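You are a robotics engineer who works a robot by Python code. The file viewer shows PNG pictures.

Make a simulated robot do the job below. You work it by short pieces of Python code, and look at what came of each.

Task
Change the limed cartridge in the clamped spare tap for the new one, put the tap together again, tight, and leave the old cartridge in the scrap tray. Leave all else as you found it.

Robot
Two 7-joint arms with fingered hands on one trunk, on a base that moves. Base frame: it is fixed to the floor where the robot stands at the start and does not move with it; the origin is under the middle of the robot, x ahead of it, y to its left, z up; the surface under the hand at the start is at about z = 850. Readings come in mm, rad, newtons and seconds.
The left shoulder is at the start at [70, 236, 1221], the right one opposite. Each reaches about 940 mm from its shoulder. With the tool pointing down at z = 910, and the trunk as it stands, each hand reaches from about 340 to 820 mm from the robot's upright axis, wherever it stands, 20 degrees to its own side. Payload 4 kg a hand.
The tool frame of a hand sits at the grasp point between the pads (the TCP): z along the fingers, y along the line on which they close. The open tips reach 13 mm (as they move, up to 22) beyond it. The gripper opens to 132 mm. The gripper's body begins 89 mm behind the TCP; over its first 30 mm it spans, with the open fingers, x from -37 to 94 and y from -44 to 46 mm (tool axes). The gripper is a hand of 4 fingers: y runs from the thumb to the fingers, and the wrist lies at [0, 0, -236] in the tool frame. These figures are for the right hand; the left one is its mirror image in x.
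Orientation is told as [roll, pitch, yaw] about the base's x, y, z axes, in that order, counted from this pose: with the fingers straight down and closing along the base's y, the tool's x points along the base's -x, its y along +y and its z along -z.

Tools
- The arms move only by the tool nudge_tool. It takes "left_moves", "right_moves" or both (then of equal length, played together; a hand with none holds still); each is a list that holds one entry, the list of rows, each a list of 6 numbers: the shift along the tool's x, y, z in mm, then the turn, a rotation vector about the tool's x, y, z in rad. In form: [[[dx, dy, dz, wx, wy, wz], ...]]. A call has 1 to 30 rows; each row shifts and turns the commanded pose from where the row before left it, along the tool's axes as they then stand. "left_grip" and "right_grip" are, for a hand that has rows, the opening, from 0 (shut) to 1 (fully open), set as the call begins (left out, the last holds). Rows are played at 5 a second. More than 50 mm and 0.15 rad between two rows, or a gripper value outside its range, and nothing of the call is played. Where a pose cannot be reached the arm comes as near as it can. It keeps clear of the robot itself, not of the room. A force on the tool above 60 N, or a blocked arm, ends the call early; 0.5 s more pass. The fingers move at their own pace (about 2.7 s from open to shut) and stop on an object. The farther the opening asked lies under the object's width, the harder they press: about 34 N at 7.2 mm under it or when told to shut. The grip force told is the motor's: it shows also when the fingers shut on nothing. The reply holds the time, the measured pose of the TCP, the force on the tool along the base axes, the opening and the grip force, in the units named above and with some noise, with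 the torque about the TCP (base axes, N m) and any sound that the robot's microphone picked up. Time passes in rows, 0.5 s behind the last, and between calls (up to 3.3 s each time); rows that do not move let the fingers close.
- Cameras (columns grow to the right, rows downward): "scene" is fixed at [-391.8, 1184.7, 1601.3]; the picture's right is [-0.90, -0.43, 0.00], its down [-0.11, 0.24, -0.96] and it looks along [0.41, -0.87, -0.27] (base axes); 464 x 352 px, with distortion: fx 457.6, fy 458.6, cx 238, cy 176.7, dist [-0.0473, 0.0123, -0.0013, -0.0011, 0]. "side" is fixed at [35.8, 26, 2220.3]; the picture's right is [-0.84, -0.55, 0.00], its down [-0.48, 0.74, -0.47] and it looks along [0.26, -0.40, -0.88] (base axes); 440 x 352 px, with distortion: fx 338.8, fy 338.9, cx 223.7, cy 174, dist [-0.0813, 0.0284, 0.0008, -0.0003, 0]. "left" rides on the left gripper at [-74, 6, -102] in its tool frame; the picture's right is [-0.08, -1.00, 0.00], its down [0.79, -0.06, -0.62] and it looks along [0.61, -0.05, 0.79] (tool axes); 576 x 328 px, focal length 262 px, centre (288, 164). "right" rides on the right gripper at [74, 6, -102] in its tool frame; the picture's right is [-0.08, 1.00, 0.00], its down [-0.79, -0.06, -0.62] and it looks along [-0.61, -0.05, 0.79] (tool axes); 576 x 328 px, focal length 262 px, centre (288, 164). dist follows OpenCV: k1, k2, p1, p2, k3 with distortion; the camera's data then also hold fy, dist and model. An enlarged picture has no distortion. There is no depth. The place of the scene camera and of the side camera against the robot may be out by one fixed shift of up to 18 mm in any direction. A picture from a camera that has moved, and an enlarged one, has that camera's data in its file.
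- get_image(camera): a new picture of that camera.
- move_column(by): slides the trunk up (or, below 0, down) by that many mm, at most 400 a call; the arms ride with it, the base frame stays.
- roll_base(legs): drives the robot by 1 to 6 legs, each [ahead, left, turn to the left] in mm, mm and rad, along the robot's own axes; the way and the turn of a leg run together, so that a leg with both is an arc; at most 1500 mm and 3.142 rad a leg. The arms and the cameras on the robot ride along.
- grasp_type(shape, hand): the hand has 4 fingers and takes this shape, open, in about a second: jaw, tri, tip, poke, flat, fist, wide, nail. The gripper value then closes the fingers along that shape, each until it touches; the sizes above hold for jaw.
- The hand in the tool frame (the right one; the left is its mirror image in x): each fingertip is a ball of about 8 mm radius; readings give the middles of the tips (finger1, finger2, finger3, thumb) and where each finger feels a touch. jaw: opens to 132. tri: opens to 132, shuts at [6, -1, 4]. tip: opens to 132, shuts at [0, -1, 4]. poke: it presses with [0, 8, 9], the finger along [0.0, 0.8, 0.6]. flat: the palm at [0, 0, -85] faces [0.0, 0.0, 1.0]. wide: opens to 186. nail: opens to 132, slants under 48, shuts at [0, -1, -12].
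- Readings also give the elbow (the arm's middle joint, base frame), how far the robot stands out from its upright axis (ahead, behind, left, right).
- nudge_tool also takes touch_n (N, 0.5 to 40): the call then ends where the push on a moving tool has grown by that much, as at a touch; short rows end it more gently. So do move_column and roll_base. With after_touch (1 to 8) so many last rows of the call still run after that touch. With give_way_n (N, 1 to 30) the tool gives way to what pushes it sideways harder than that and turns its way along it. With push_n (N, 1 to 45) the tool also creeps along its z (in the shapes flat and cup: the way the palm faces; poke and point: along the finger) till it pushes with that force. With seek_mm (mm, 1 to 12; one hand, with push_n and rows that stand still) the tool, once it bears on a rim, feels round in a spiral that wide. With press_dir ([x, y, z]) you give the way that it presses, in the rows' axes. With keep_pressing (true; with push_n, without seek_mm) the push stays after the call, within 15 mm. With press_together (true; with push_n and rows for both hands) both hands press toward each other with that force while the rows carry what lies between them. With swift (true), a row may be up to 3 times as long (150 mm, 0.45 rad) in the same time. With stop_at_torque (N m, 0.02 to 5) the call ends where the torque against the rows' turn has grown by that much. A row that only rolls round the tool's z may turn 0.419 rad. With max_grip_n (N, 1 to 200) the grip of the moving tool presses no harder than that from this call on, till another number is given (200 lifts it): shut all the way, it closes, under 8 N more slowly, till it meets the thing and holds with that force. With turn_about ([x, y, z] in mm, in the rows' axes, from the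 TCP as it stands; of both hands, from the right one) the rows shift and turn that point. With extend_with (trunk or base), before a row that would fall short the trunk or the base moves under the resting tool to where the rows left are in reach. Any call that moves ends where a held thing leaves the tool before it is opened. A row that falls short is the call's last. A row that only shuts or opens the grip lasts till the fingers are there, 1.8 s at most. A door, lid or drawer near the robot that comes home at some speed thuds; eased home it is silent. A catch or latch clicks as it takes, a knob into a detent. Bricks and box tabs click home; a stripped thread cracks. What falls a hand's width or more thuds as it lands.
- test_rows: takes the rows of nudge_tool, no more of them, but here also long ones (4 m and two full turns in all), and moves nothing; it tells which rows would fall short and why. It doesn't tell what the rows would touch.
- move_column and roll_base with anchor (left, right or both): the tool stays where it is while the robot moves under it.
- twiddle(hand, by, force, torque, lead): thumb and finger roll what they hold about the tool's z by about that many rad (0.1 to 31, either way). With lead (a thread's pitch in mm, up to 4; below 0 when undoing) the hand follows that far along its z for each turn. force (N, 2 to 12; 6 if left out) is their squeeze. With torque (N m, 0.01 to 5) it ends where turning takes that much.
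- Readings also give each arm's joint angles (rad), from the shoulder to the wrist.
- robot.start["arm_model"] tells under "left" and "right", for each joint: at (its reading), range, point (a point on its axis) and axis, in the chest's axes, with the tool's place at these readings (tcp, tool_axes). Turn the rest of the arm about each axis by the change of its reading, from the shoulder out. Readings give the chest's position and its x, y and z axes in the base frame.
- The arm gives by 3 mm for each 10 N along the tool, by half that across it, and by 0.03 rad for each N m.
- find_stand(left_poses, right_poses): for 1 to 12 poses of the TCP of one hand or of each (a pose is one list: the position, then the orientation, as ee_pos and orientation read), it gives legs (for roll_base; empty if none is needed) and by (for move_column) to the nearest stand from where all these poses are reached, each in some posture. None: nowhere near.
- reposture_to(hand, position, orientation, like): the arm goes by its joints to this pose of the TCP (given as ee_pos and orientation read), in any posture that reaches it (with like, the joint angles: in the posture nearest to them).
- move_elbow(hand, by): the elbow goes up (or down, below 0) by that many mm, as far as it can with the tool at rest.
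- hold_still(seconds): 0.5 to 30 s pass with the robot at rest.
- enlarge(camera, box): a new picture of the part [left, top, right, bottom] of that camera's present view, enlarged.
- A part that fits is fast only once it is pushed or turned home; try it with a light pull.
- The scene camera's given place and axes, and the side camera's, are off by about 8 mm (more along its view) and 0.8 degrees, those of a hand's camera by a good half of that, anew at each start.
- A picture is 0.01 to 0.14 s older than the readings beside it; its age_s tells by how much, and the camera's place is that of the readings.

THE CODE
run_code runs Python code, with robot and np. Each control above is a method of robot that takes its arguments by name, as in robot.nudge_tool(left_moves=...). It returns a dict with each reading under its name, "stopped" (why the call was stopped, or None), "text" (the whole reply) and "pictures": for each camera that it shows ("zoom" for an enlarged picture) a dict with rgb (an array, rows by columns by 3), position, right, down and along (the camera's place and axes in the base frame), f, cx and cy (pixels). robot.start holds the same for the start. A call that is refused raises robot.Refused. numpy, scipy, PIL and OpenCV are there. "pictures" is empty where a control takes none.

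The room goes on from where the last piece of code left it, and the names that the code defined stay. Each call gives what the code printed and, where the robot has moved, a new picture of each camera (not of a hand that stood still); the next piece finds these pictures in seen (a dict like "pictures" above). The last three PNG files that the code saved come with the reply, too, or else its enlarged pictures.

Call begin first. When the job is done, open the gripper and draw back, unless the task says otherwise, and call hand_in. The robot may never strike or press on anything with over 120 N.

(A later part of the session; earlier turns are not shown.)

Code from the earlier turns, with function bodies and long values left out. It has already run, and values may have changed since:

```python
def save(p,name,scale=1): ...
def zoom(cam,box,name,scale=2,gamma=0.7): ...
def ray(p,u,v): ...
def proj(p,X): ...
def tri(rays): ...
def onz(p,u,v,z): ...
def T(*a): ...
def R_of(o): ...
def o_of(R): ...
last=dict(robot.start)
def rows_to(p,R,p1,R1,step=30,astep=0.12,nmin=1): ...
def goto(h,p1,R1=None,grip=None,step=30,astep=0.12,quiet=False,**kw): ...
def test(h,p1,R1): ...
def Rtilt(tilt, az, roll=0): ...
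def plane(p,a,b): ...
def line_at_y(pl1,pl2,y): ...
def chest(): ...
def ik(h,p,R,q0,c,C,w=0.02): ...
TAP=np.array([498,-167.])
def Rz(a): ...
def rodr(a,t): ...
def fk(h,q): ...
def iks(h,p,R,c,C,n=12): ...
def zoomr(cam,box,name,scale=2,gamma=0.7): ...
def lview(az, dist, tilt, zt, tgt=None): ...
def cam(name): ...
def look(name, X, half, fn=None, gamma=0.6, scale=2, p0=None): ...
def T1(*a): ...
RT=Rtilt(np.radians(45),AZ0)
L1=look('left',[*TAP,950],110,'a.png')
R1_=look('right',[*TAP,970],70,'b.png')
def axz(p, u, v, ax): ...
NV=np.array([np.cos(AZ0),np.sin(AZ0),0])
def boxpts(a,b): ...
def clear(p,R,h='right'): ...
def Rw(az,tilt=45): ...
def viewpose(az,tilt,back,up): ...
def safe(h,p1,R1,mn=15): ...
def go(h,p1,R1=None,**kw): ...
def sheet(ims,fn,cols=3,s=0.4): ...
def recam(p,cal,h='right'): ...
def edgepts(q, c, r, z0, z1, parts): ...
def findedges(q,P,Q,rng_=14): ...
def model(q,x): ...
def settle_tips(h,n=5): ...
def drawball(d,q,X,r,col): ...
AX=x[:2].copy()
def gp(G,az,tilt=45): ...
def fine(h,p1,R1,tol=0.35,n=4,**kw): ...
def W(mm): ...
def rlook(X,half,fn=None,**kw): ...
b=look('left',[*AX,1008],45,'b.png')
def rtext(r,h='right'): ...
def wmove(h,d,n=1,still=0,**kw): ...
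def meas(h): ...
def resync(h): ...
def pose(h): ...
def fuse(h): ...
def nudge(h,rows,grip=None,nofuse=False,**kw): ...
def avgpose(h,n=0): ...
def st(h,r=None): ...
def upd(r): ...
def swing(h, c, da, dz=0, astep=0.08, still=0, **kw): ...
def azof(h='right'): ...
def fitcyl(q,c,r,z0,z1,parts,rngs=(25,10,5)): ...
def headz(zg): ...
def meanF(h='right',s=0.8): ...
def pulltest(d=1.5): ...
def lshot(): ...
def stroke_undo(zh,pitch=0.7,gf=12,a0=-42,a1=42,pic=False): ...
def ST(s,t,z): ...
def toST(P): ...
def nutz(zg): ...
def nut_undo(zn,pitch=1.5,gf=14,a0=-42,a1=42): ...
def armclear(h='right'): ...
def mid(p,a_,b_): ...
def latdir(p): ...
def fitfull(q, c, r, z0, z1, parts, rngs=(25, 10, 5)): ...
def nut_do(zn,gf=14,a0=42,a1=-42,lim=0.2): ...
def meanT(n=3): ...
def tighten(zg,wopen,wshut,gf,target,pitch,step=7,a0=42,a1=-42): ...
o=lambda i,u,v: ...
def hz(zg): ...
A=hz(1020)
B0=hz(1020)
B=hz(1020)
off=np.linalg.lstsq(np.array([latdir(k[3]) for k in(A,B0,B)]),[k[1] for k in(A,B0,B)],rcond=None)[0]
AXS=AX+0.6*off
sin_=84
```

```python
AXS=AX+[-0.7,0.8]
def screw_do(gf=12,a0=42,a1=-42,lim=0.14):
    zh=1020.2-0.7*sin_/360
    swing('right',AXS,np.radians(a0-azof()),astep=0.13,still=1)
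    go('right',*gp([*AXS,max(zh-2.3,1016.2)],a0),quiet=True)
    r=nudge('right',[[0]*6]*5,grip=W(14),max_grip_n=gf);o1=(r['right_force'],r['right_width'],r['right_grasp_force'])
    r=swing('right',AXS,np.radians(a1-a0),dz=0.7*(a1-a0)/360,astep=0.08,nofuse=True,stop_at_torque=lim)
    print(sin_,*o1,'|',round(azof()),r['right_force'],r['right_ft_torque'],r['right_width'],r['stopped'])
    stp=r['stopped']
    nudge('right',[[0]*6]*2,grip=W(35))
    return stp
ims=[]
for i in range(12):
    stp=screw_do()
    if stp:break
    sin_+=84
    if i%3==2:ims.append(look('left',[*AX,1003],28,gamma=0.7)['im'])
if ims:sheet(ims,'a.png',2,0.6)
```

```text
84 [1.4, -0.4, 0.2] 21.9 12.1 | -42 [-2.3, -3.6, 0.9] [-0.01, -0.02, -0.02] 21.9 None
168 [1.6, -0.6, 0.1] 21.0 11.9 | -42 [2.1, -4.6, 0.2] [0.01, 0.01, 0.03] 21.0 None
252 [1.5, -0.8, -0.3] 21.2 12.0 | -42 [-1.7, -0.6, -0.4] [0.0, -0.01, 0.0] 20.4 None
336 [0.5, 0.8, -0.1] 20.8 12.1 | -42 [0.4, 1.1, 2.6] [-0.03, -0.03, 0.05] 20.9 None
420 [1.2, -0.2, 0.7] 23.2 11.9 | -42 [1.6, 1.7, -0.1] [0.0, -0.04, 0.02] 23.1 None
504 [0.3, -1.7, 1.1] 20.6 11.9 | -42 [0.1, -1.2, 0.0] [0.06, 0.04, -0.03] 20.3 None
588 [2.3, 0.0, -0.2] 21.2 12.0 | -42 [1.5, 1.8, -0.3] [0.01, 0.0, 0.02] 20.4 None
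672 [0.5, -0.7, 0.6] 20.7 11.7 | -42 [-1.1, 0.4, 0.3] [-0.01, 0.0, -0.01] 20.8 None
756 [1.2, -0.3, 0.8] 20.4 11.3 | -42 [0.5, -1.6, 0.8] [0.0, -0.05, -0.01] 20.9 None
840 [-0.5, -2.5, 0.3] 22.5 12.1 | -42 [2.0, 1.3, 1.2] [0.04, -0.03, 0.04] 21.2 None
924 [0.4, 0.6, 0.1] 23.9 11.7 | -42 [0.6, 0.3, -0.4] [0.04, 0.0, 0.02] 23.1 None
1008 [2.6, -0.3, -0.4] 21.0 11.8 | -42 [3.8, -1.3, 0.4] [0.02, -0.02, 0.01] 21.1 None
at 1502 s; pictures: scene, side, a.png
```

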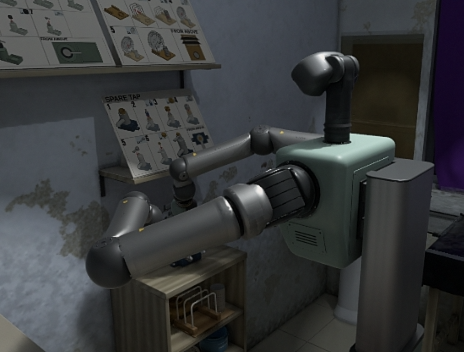

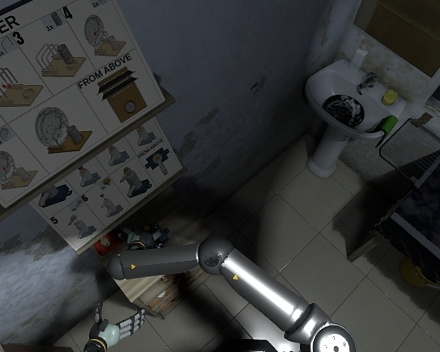

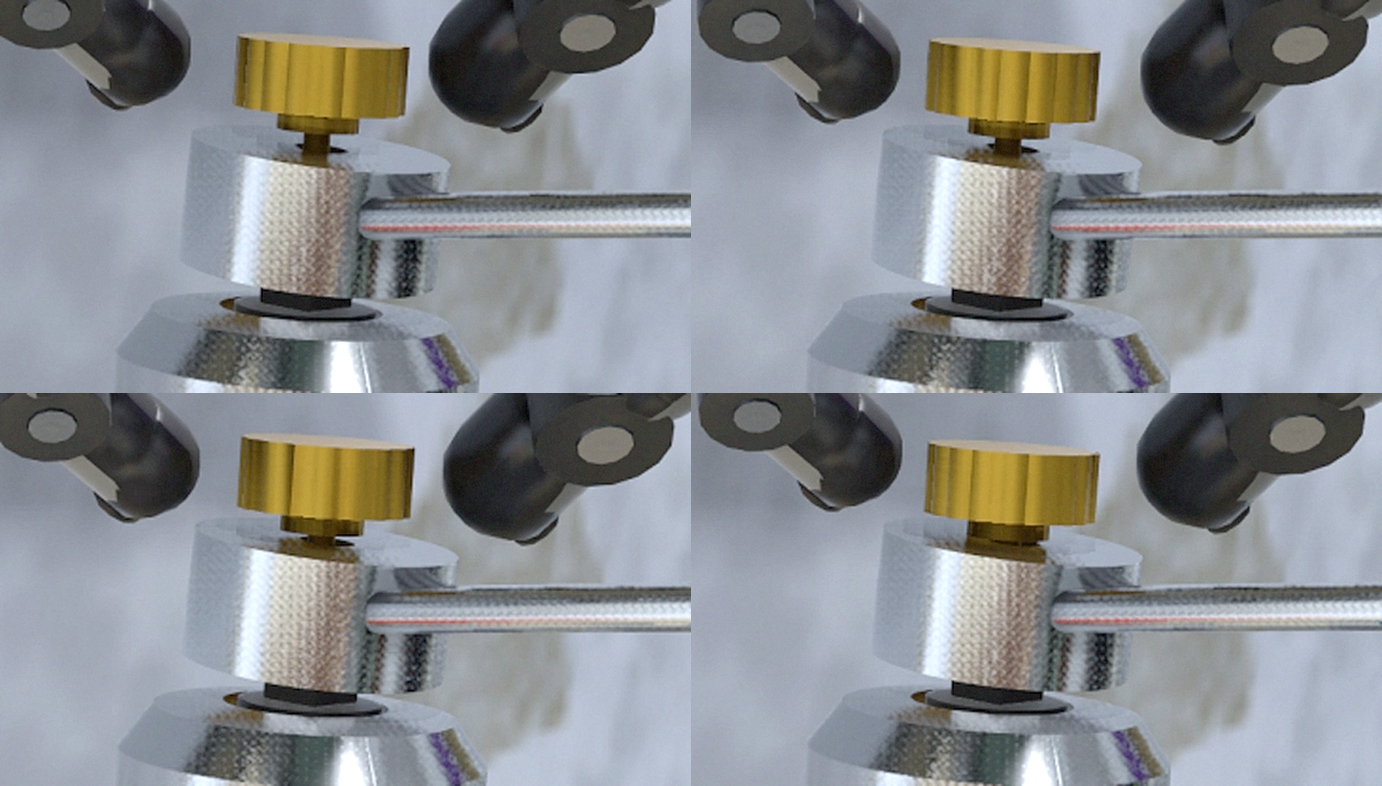

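```python
def tighten_s(zg,gf,target,step=10.5,a0=42,a1=-42):
    nudge('right',[[0]*6]*2,grip=W(35))
    if abs(a0-azof())>1:swing('right',AXS,np.radians(a0-azof()),astep=0.13,still=1)
    go('right',*gp([*AXS,zg],a0),quiet=True)
    r=nudge('right',[[0]*6]*7,grip=W(12),max_grip_n=gf);log=[(0,round(meanT(2),2))];tot=0;T_=0;t0=r.get('right_touch')
    while azof()>a1+1:
        s=step if T_<0.07 else 3
        r=swing('right',AXS,np.radians(-s),dz=-0.7*s/360,astep=0.04,nofuse=True,stop_at_torque=max(0.08,target-T_+0.05));tot+=s
        T_=(r['right_ft_torque'][2]+3*meanT(3))/4;log.append((tot,round(T_,2)))
        if r['stopped']:log.append('stop')
        if T_>target:break
    print([(a if isinstance(a,str) else (a[0],float(a[1]))) for a in log],last['right_grasp_force'],last['right_force'],t0,last.get('right_touch'));return T_,tot
ims=[]
for i in range(4):
    T_,tot=tighten_s(1016.0,18,0.17);sin_+=tot
    if T_>0.17:break
    nudge('right',[[0]*6]*2,grip=W(35));ims.append(look('left',[*AX,1003],28,gamma=0.7)['im'])
print(sin_)
if ims:sheet(ims,'a.png',2,0.6)
```

```text
[(0, -0.02), (10.5, 0.03), (21.0, 0.02), (31.5, 0.02), (42.0, 0.02), (52.5, 0.02), (63.0, 0.04), (73.5, 0.03), (84.0, 0.03)] 18.2 [-0.3, 3.0, 0.7] [None, [0.5, 12.0, 3.9], None, [-1.1, -13.3, 3.9]] [None, [-1.6, 12.3, 5.1], None, [-1.3, -12.5, 3.9]]
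[(0, 0.02), (10.5, 0.01), (21.0, 0.03), (31.5, 0.03), (42.0, 0.04), (52.5, 0.03), (63.0, 0.03), (73.5, 0.04), (84.0, 0.03)] 17.8 [2.8, 1.4, -0.8] [None, [0.5, 11.8, 3.8], None, [-0.6, -13.1, 3.0]] [None, [-0.6, 12.1, 3.7], None, [0.1, -12.6, 3.6]]
[(0, -0.02), (10.5, 0.04), (21.0, 0.03), (31.5, 0.03), (42.0, 0.04), (52.5, 0.03), (63.0, 0.05), (73.5, 0.03), (84.0, 0.03)] 18.1 [1.4, 2.2, -0.2] [None, [-0.3, 10.5, 3.9], None, [-0.5, -13.4, 2.7]] [None, [0.4, 12.8, 5.0], None, [-0.8, -11.2, 4.0]]
[(0, -0.02), (10.5, 0.02), (21.0, 0.02), (31.5, 0.04), (42.0, 0.0), (52.5, 0.02), (63.0, 0.03), (73.5, 0.04), (84.0, 0.02)] 18.2 [3.7, -1.5, -0.7] [None, [-0.2, 10.3, 5.0], None, [0.3, -14.2, 2.8]] [None, [0.8, 12.1, 5.3], None, [0.0, -13.2, 3.3]]
1428.0
at 1637 s; pictures: scene, side, a.png
```

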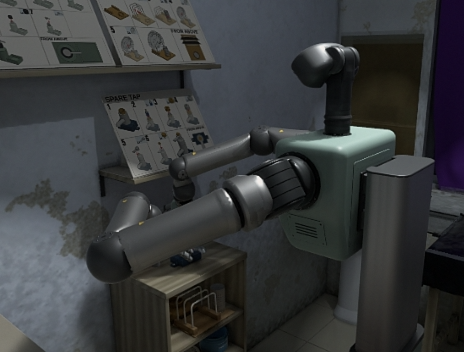

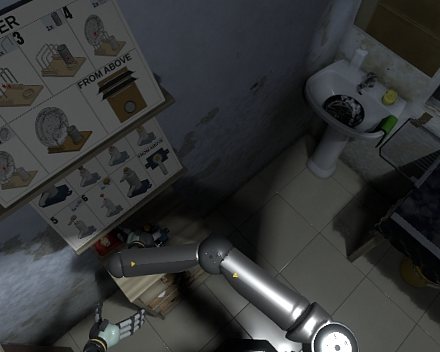

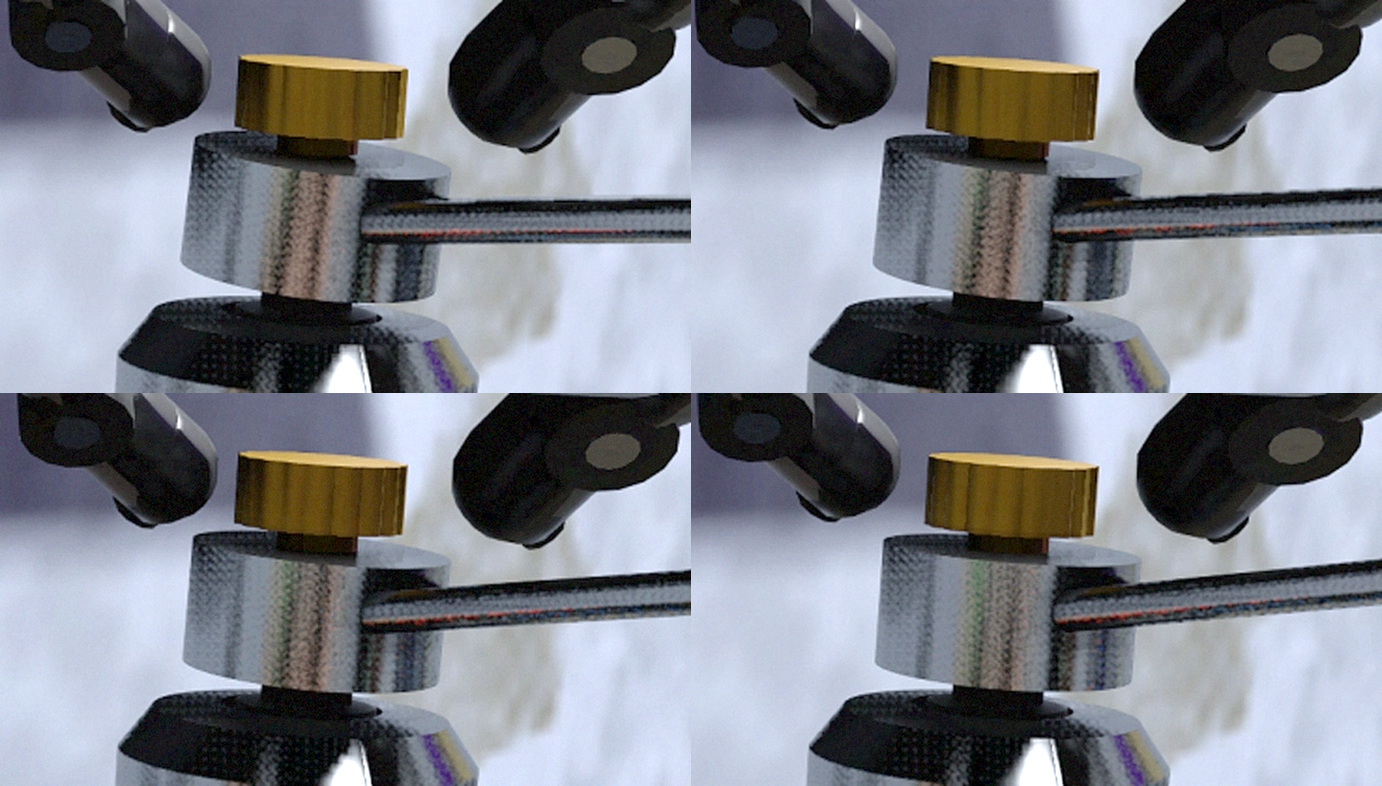

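```python
ims=[]
for i in range(3):
    T_,tot=tighten_s(1015.5,22,0.19,step=7);sin_+=tot
    if T_>0.19:break
    nudge('right',[[0]*6]*2,grip=W(35));ims.append(look('left',[*AX,1003],28,gamma=0.7)['im'])
print(sin_,azof())
ims.append(rlook([*AX,1008],35)['im'])
sheet(ims,'a.png',2,0.6)
```

```text
[(0, 0.0), (7, 0.02), (14, 0.01), (21, 0.02), (28, 0.02), (35, 0.01), (42, 0.05), (49, 0.05), (56, 0.04), (63, 0.07), (66, 0.03), (73, 0.1), (76, 0.08), (79, 0.0), (86, 0.1)] 22.0 [0.2, 3.4, 0.5] [None, [-0.1, 11.8, 4.5], None, [0.6, -13.8, 2.0]] [None, [-1.2, 11.8, 5.1], None, [-1.7, -13.4, 3.3]]
[(0, -0.02), (7, 0.12), (10, 0.1), (13, 0.1), (16, 0.1), (19, 0.11), (22, 0.12), (25, 0.1), (28, 0.12), (31, 0.11), (34, 0.14), (37, 0.13), (40, 0.15), (43, 0.17), (46, 0.14), (49, 0.16), (52, 0.17), (55, 0.18), (58, 0.18), (61, 0.17), (64, 0.21)] 21.9 [-2.5, 0.4, 0.4] [None, [0.2, 12.1, 3.8], None, [0.1, -11.7, 1.7]] [None, [-0.2, 12.5, 4.9], None, [-0.1, -12.2, 3.5]]
1578.0 -22.01271791345142
at 1736 s; pictures: scene, right, side, a.png
```

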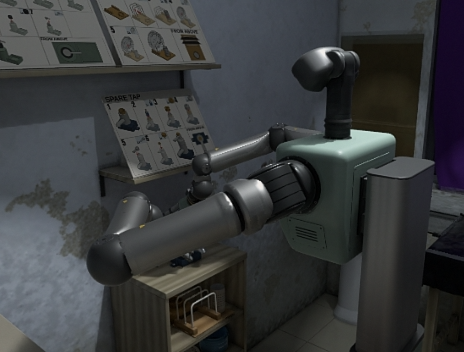

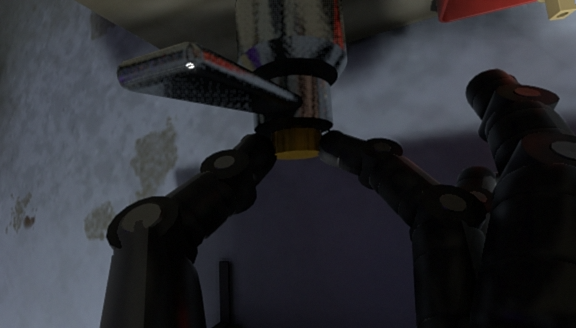

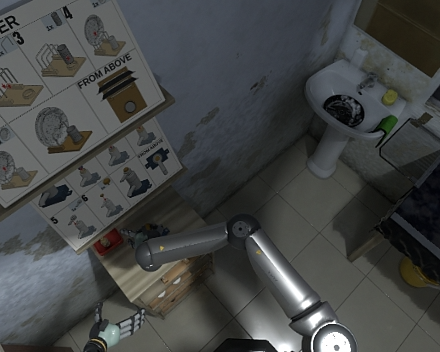

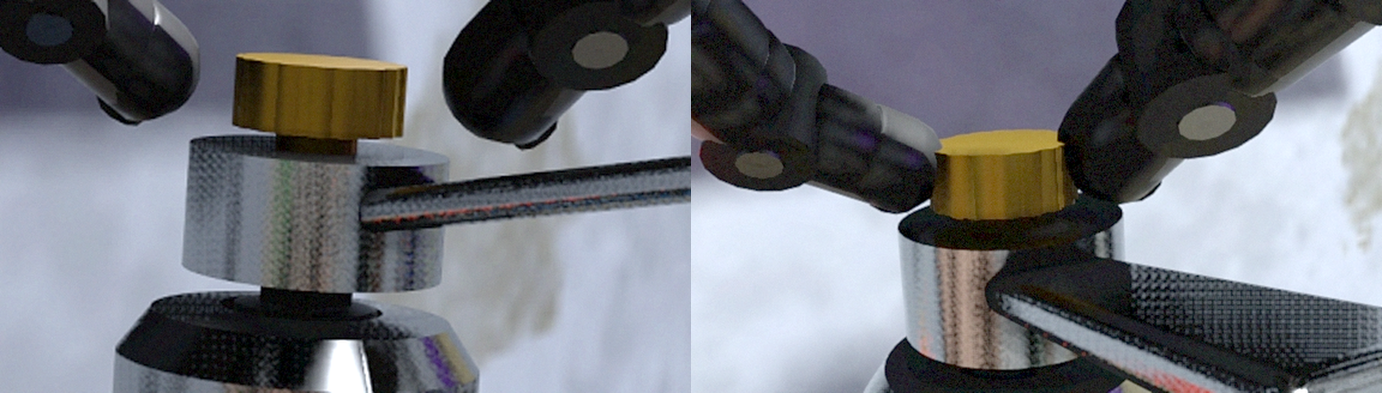

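```python
nudge('right',[[0]*6]*3,grip=W(42));st('right')
go('right',*gp([*AX,1014],-35),step=10,astep=0.06,touch_n=4,quiet=True)
Lf=look('left',[*AX,1008],45)
wmove('right',[0,0,25],n=3,touch_n=4)
nudge('right',[[0]*6]*3,grip=0.45)
go('right',*viewpose(0,45,40,35),quiet=True);go('right',[400,-142,1050],RT,quiet=True)
Rf=look('right',[*AX,970],70);Lf2=look('left',[*TAP,950],110)
sheet([b['im'],Lf['im']],'a.png',2,0.62)
sheet([R1_['im'],Rf['im'],L1['im'],Lf2['im']],'b.png',2,0.62)
```

```text
right G [ 496.2 -172.9 1015.4] meas-cmd [-0.7  0.3  0.3] ori [-0.001 -0.782 -0.636] F [0.4, -0.1, 0.0] T [0.02, -0.01, 0.03] w 43.6 gf 0.1 touch None stop None
at 1745 s; pictures: scene, right, side, a.png, b.png
```

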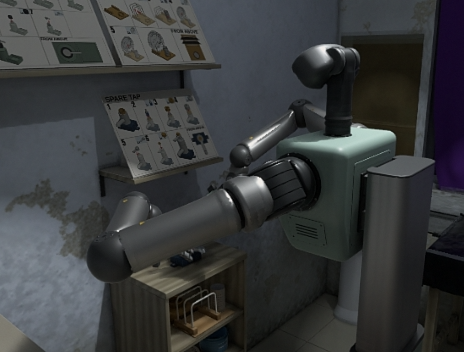

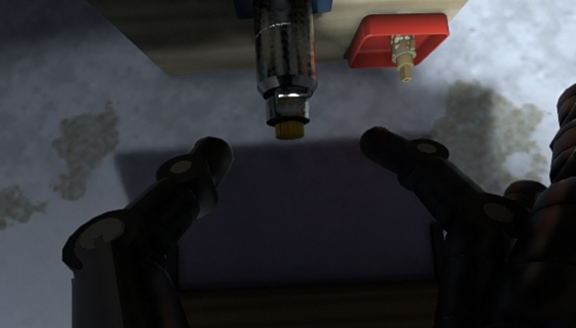

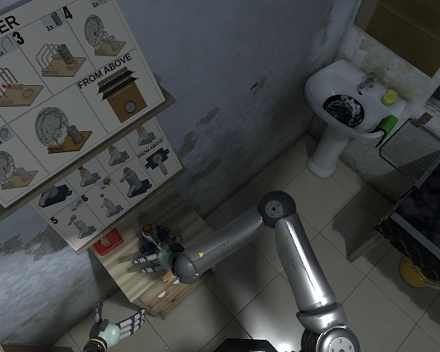

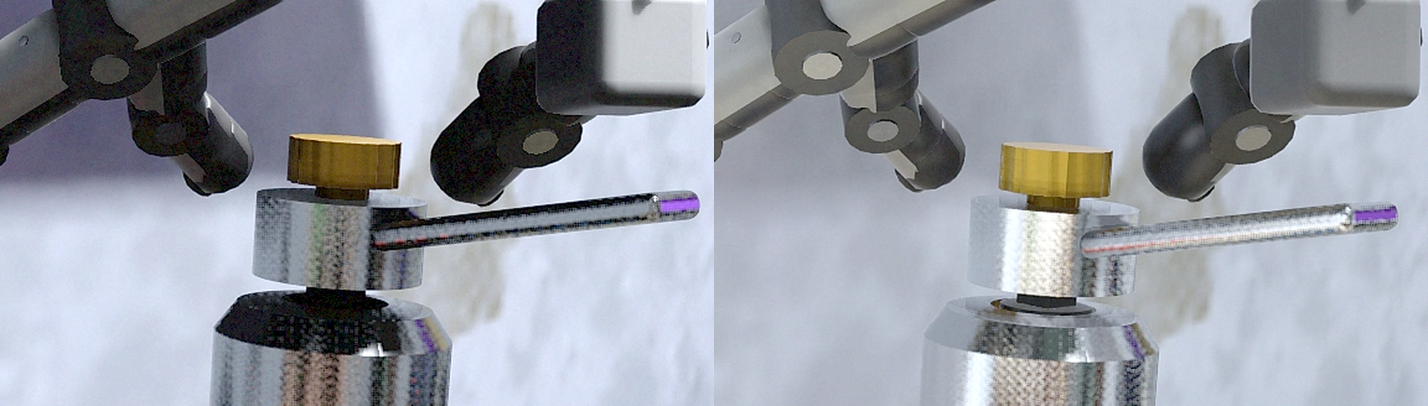

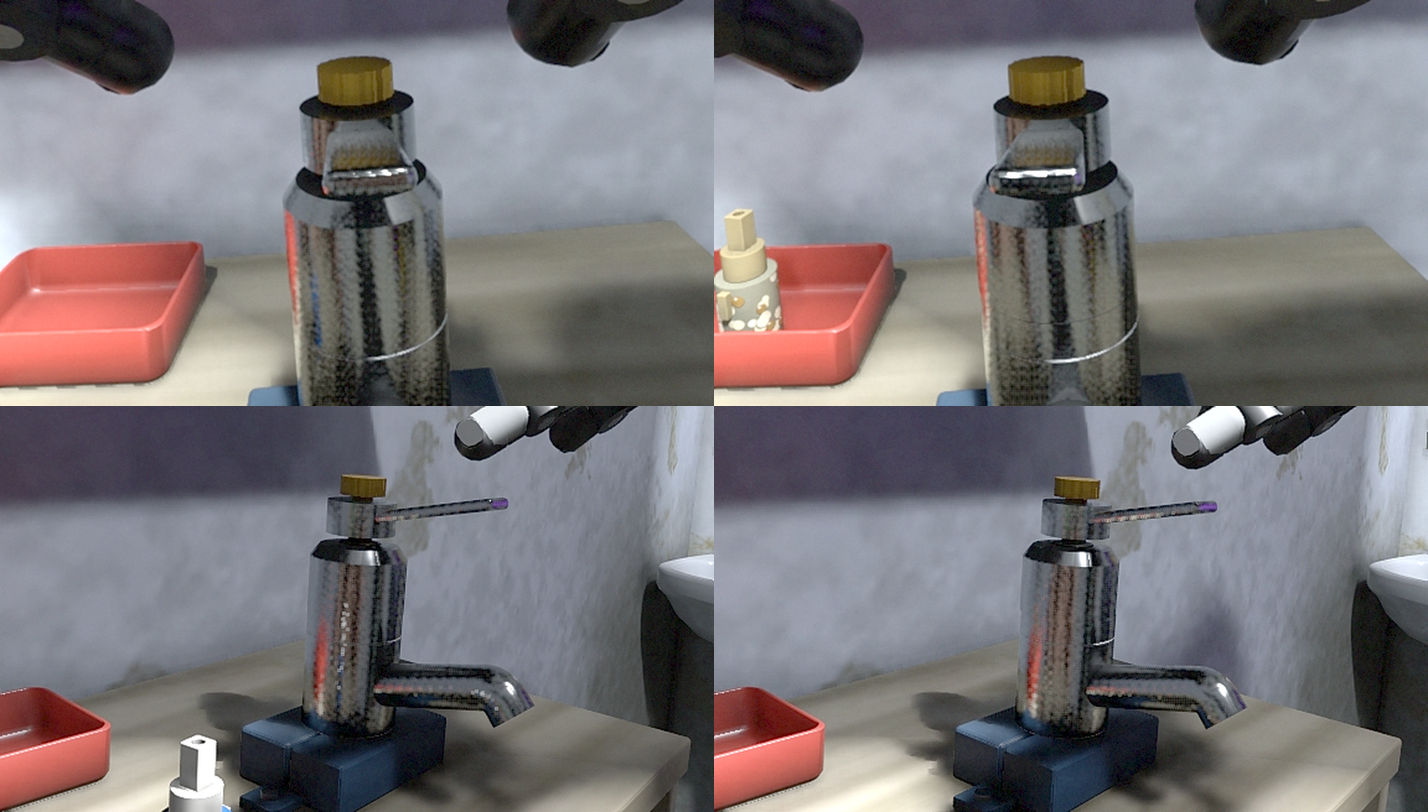

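```python
go('right',*gp(ST(340,-70,1090),0,42),step=15,quiet=True)
r=upd(robot.grasp_type(shape='jaw',hand='right'));nudge('right',[[0]*6]*3,grip=1.0)
r=upd(robot.roll_base(legs=[[-150,0,0]]));resync('left');resync('right');print(r['stopped']);st('right');st('left')
upd(robot.hold_still(seconds=3))
zoom('side',[85,200,220,310],'a.png');zoom('scene',[105,205,250,330],'b.png');look('right',ST(540,-20,920),170,'c.png')
```

```text
None
right G [ 166.  -113.2 1091.5] meas-cmd [0. 0. 0.] ori [ 0.003 -0.733 -0.252] F [0.0, -0.5, 0.5] T [0.0, -0.01, -0.01] w 131.1 gf 0.0 touch None stop None
left G [ 239.2  141.  1023.2] meas-cmd [0. 0. 0.] ori [0.006 0.784 1.923] F [0.2, -0.8, 0.6] T [0.0, -0.01, -0.03] w 131.9 gf 0.1 touch None stop None
at 1754 s; pictures: scene, right, left, side, a.png, b.png, c.png
```

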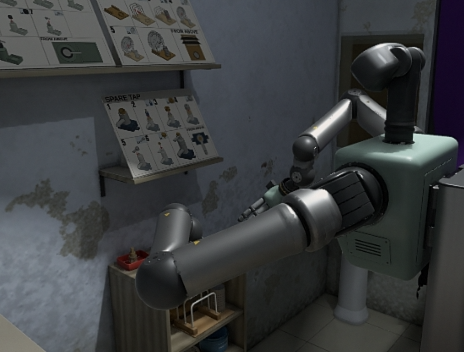

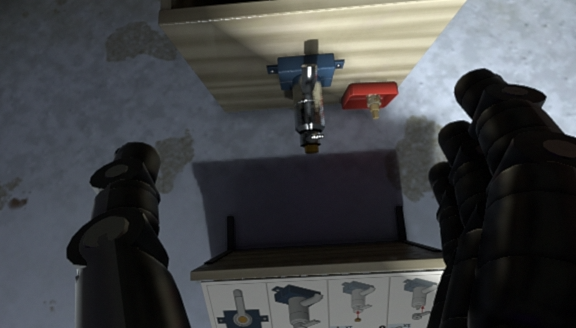

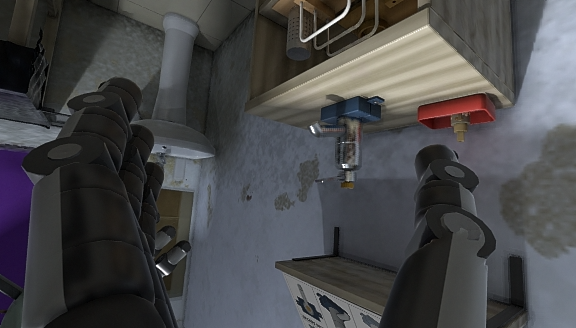

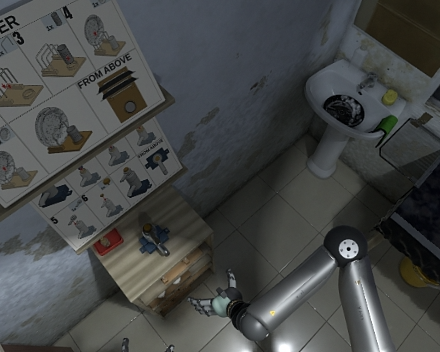

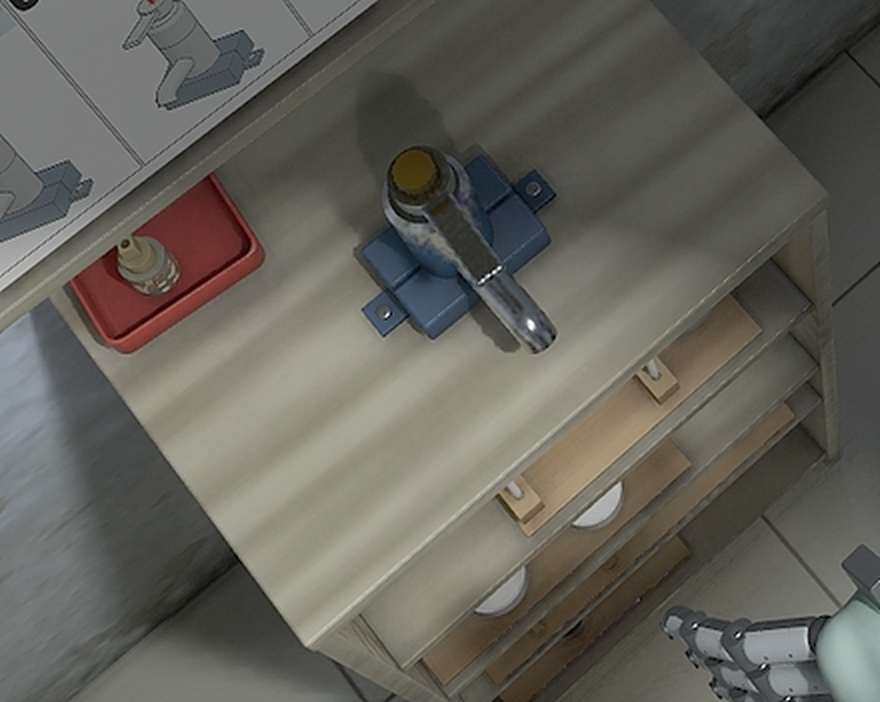

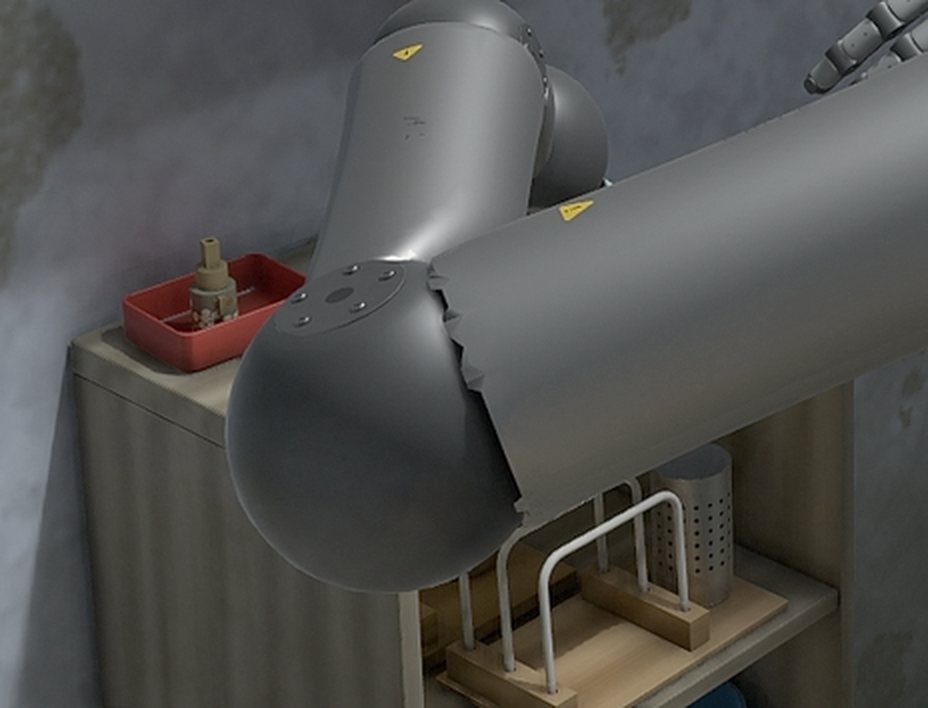

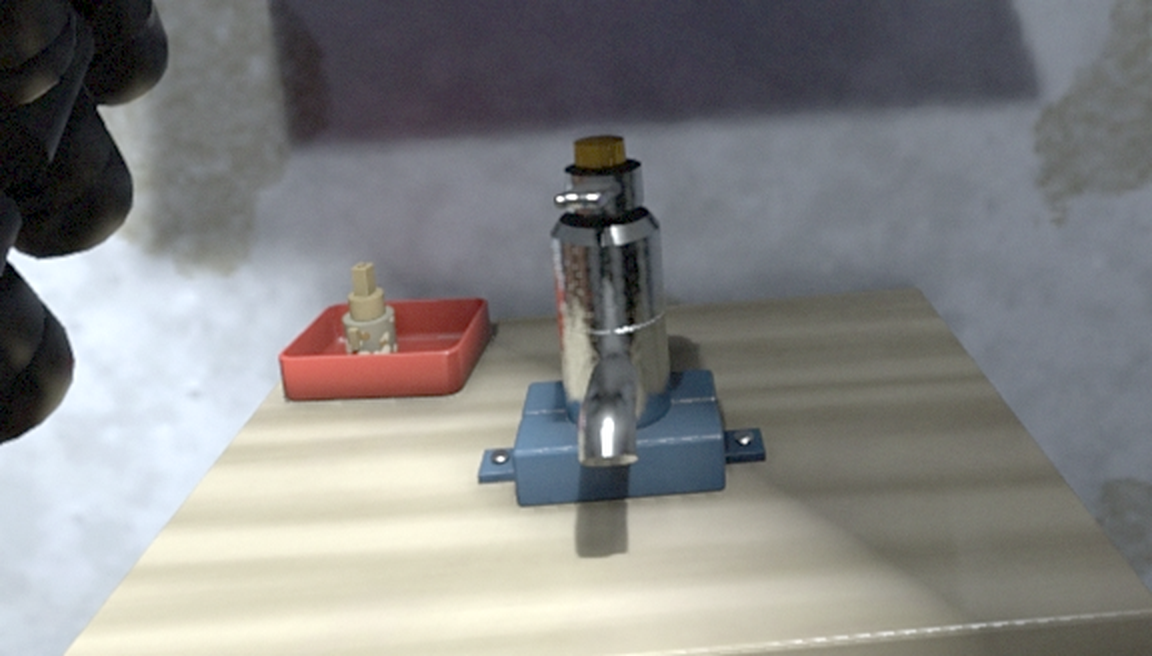

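Request:
hand_in()

```text
Handed in.
```

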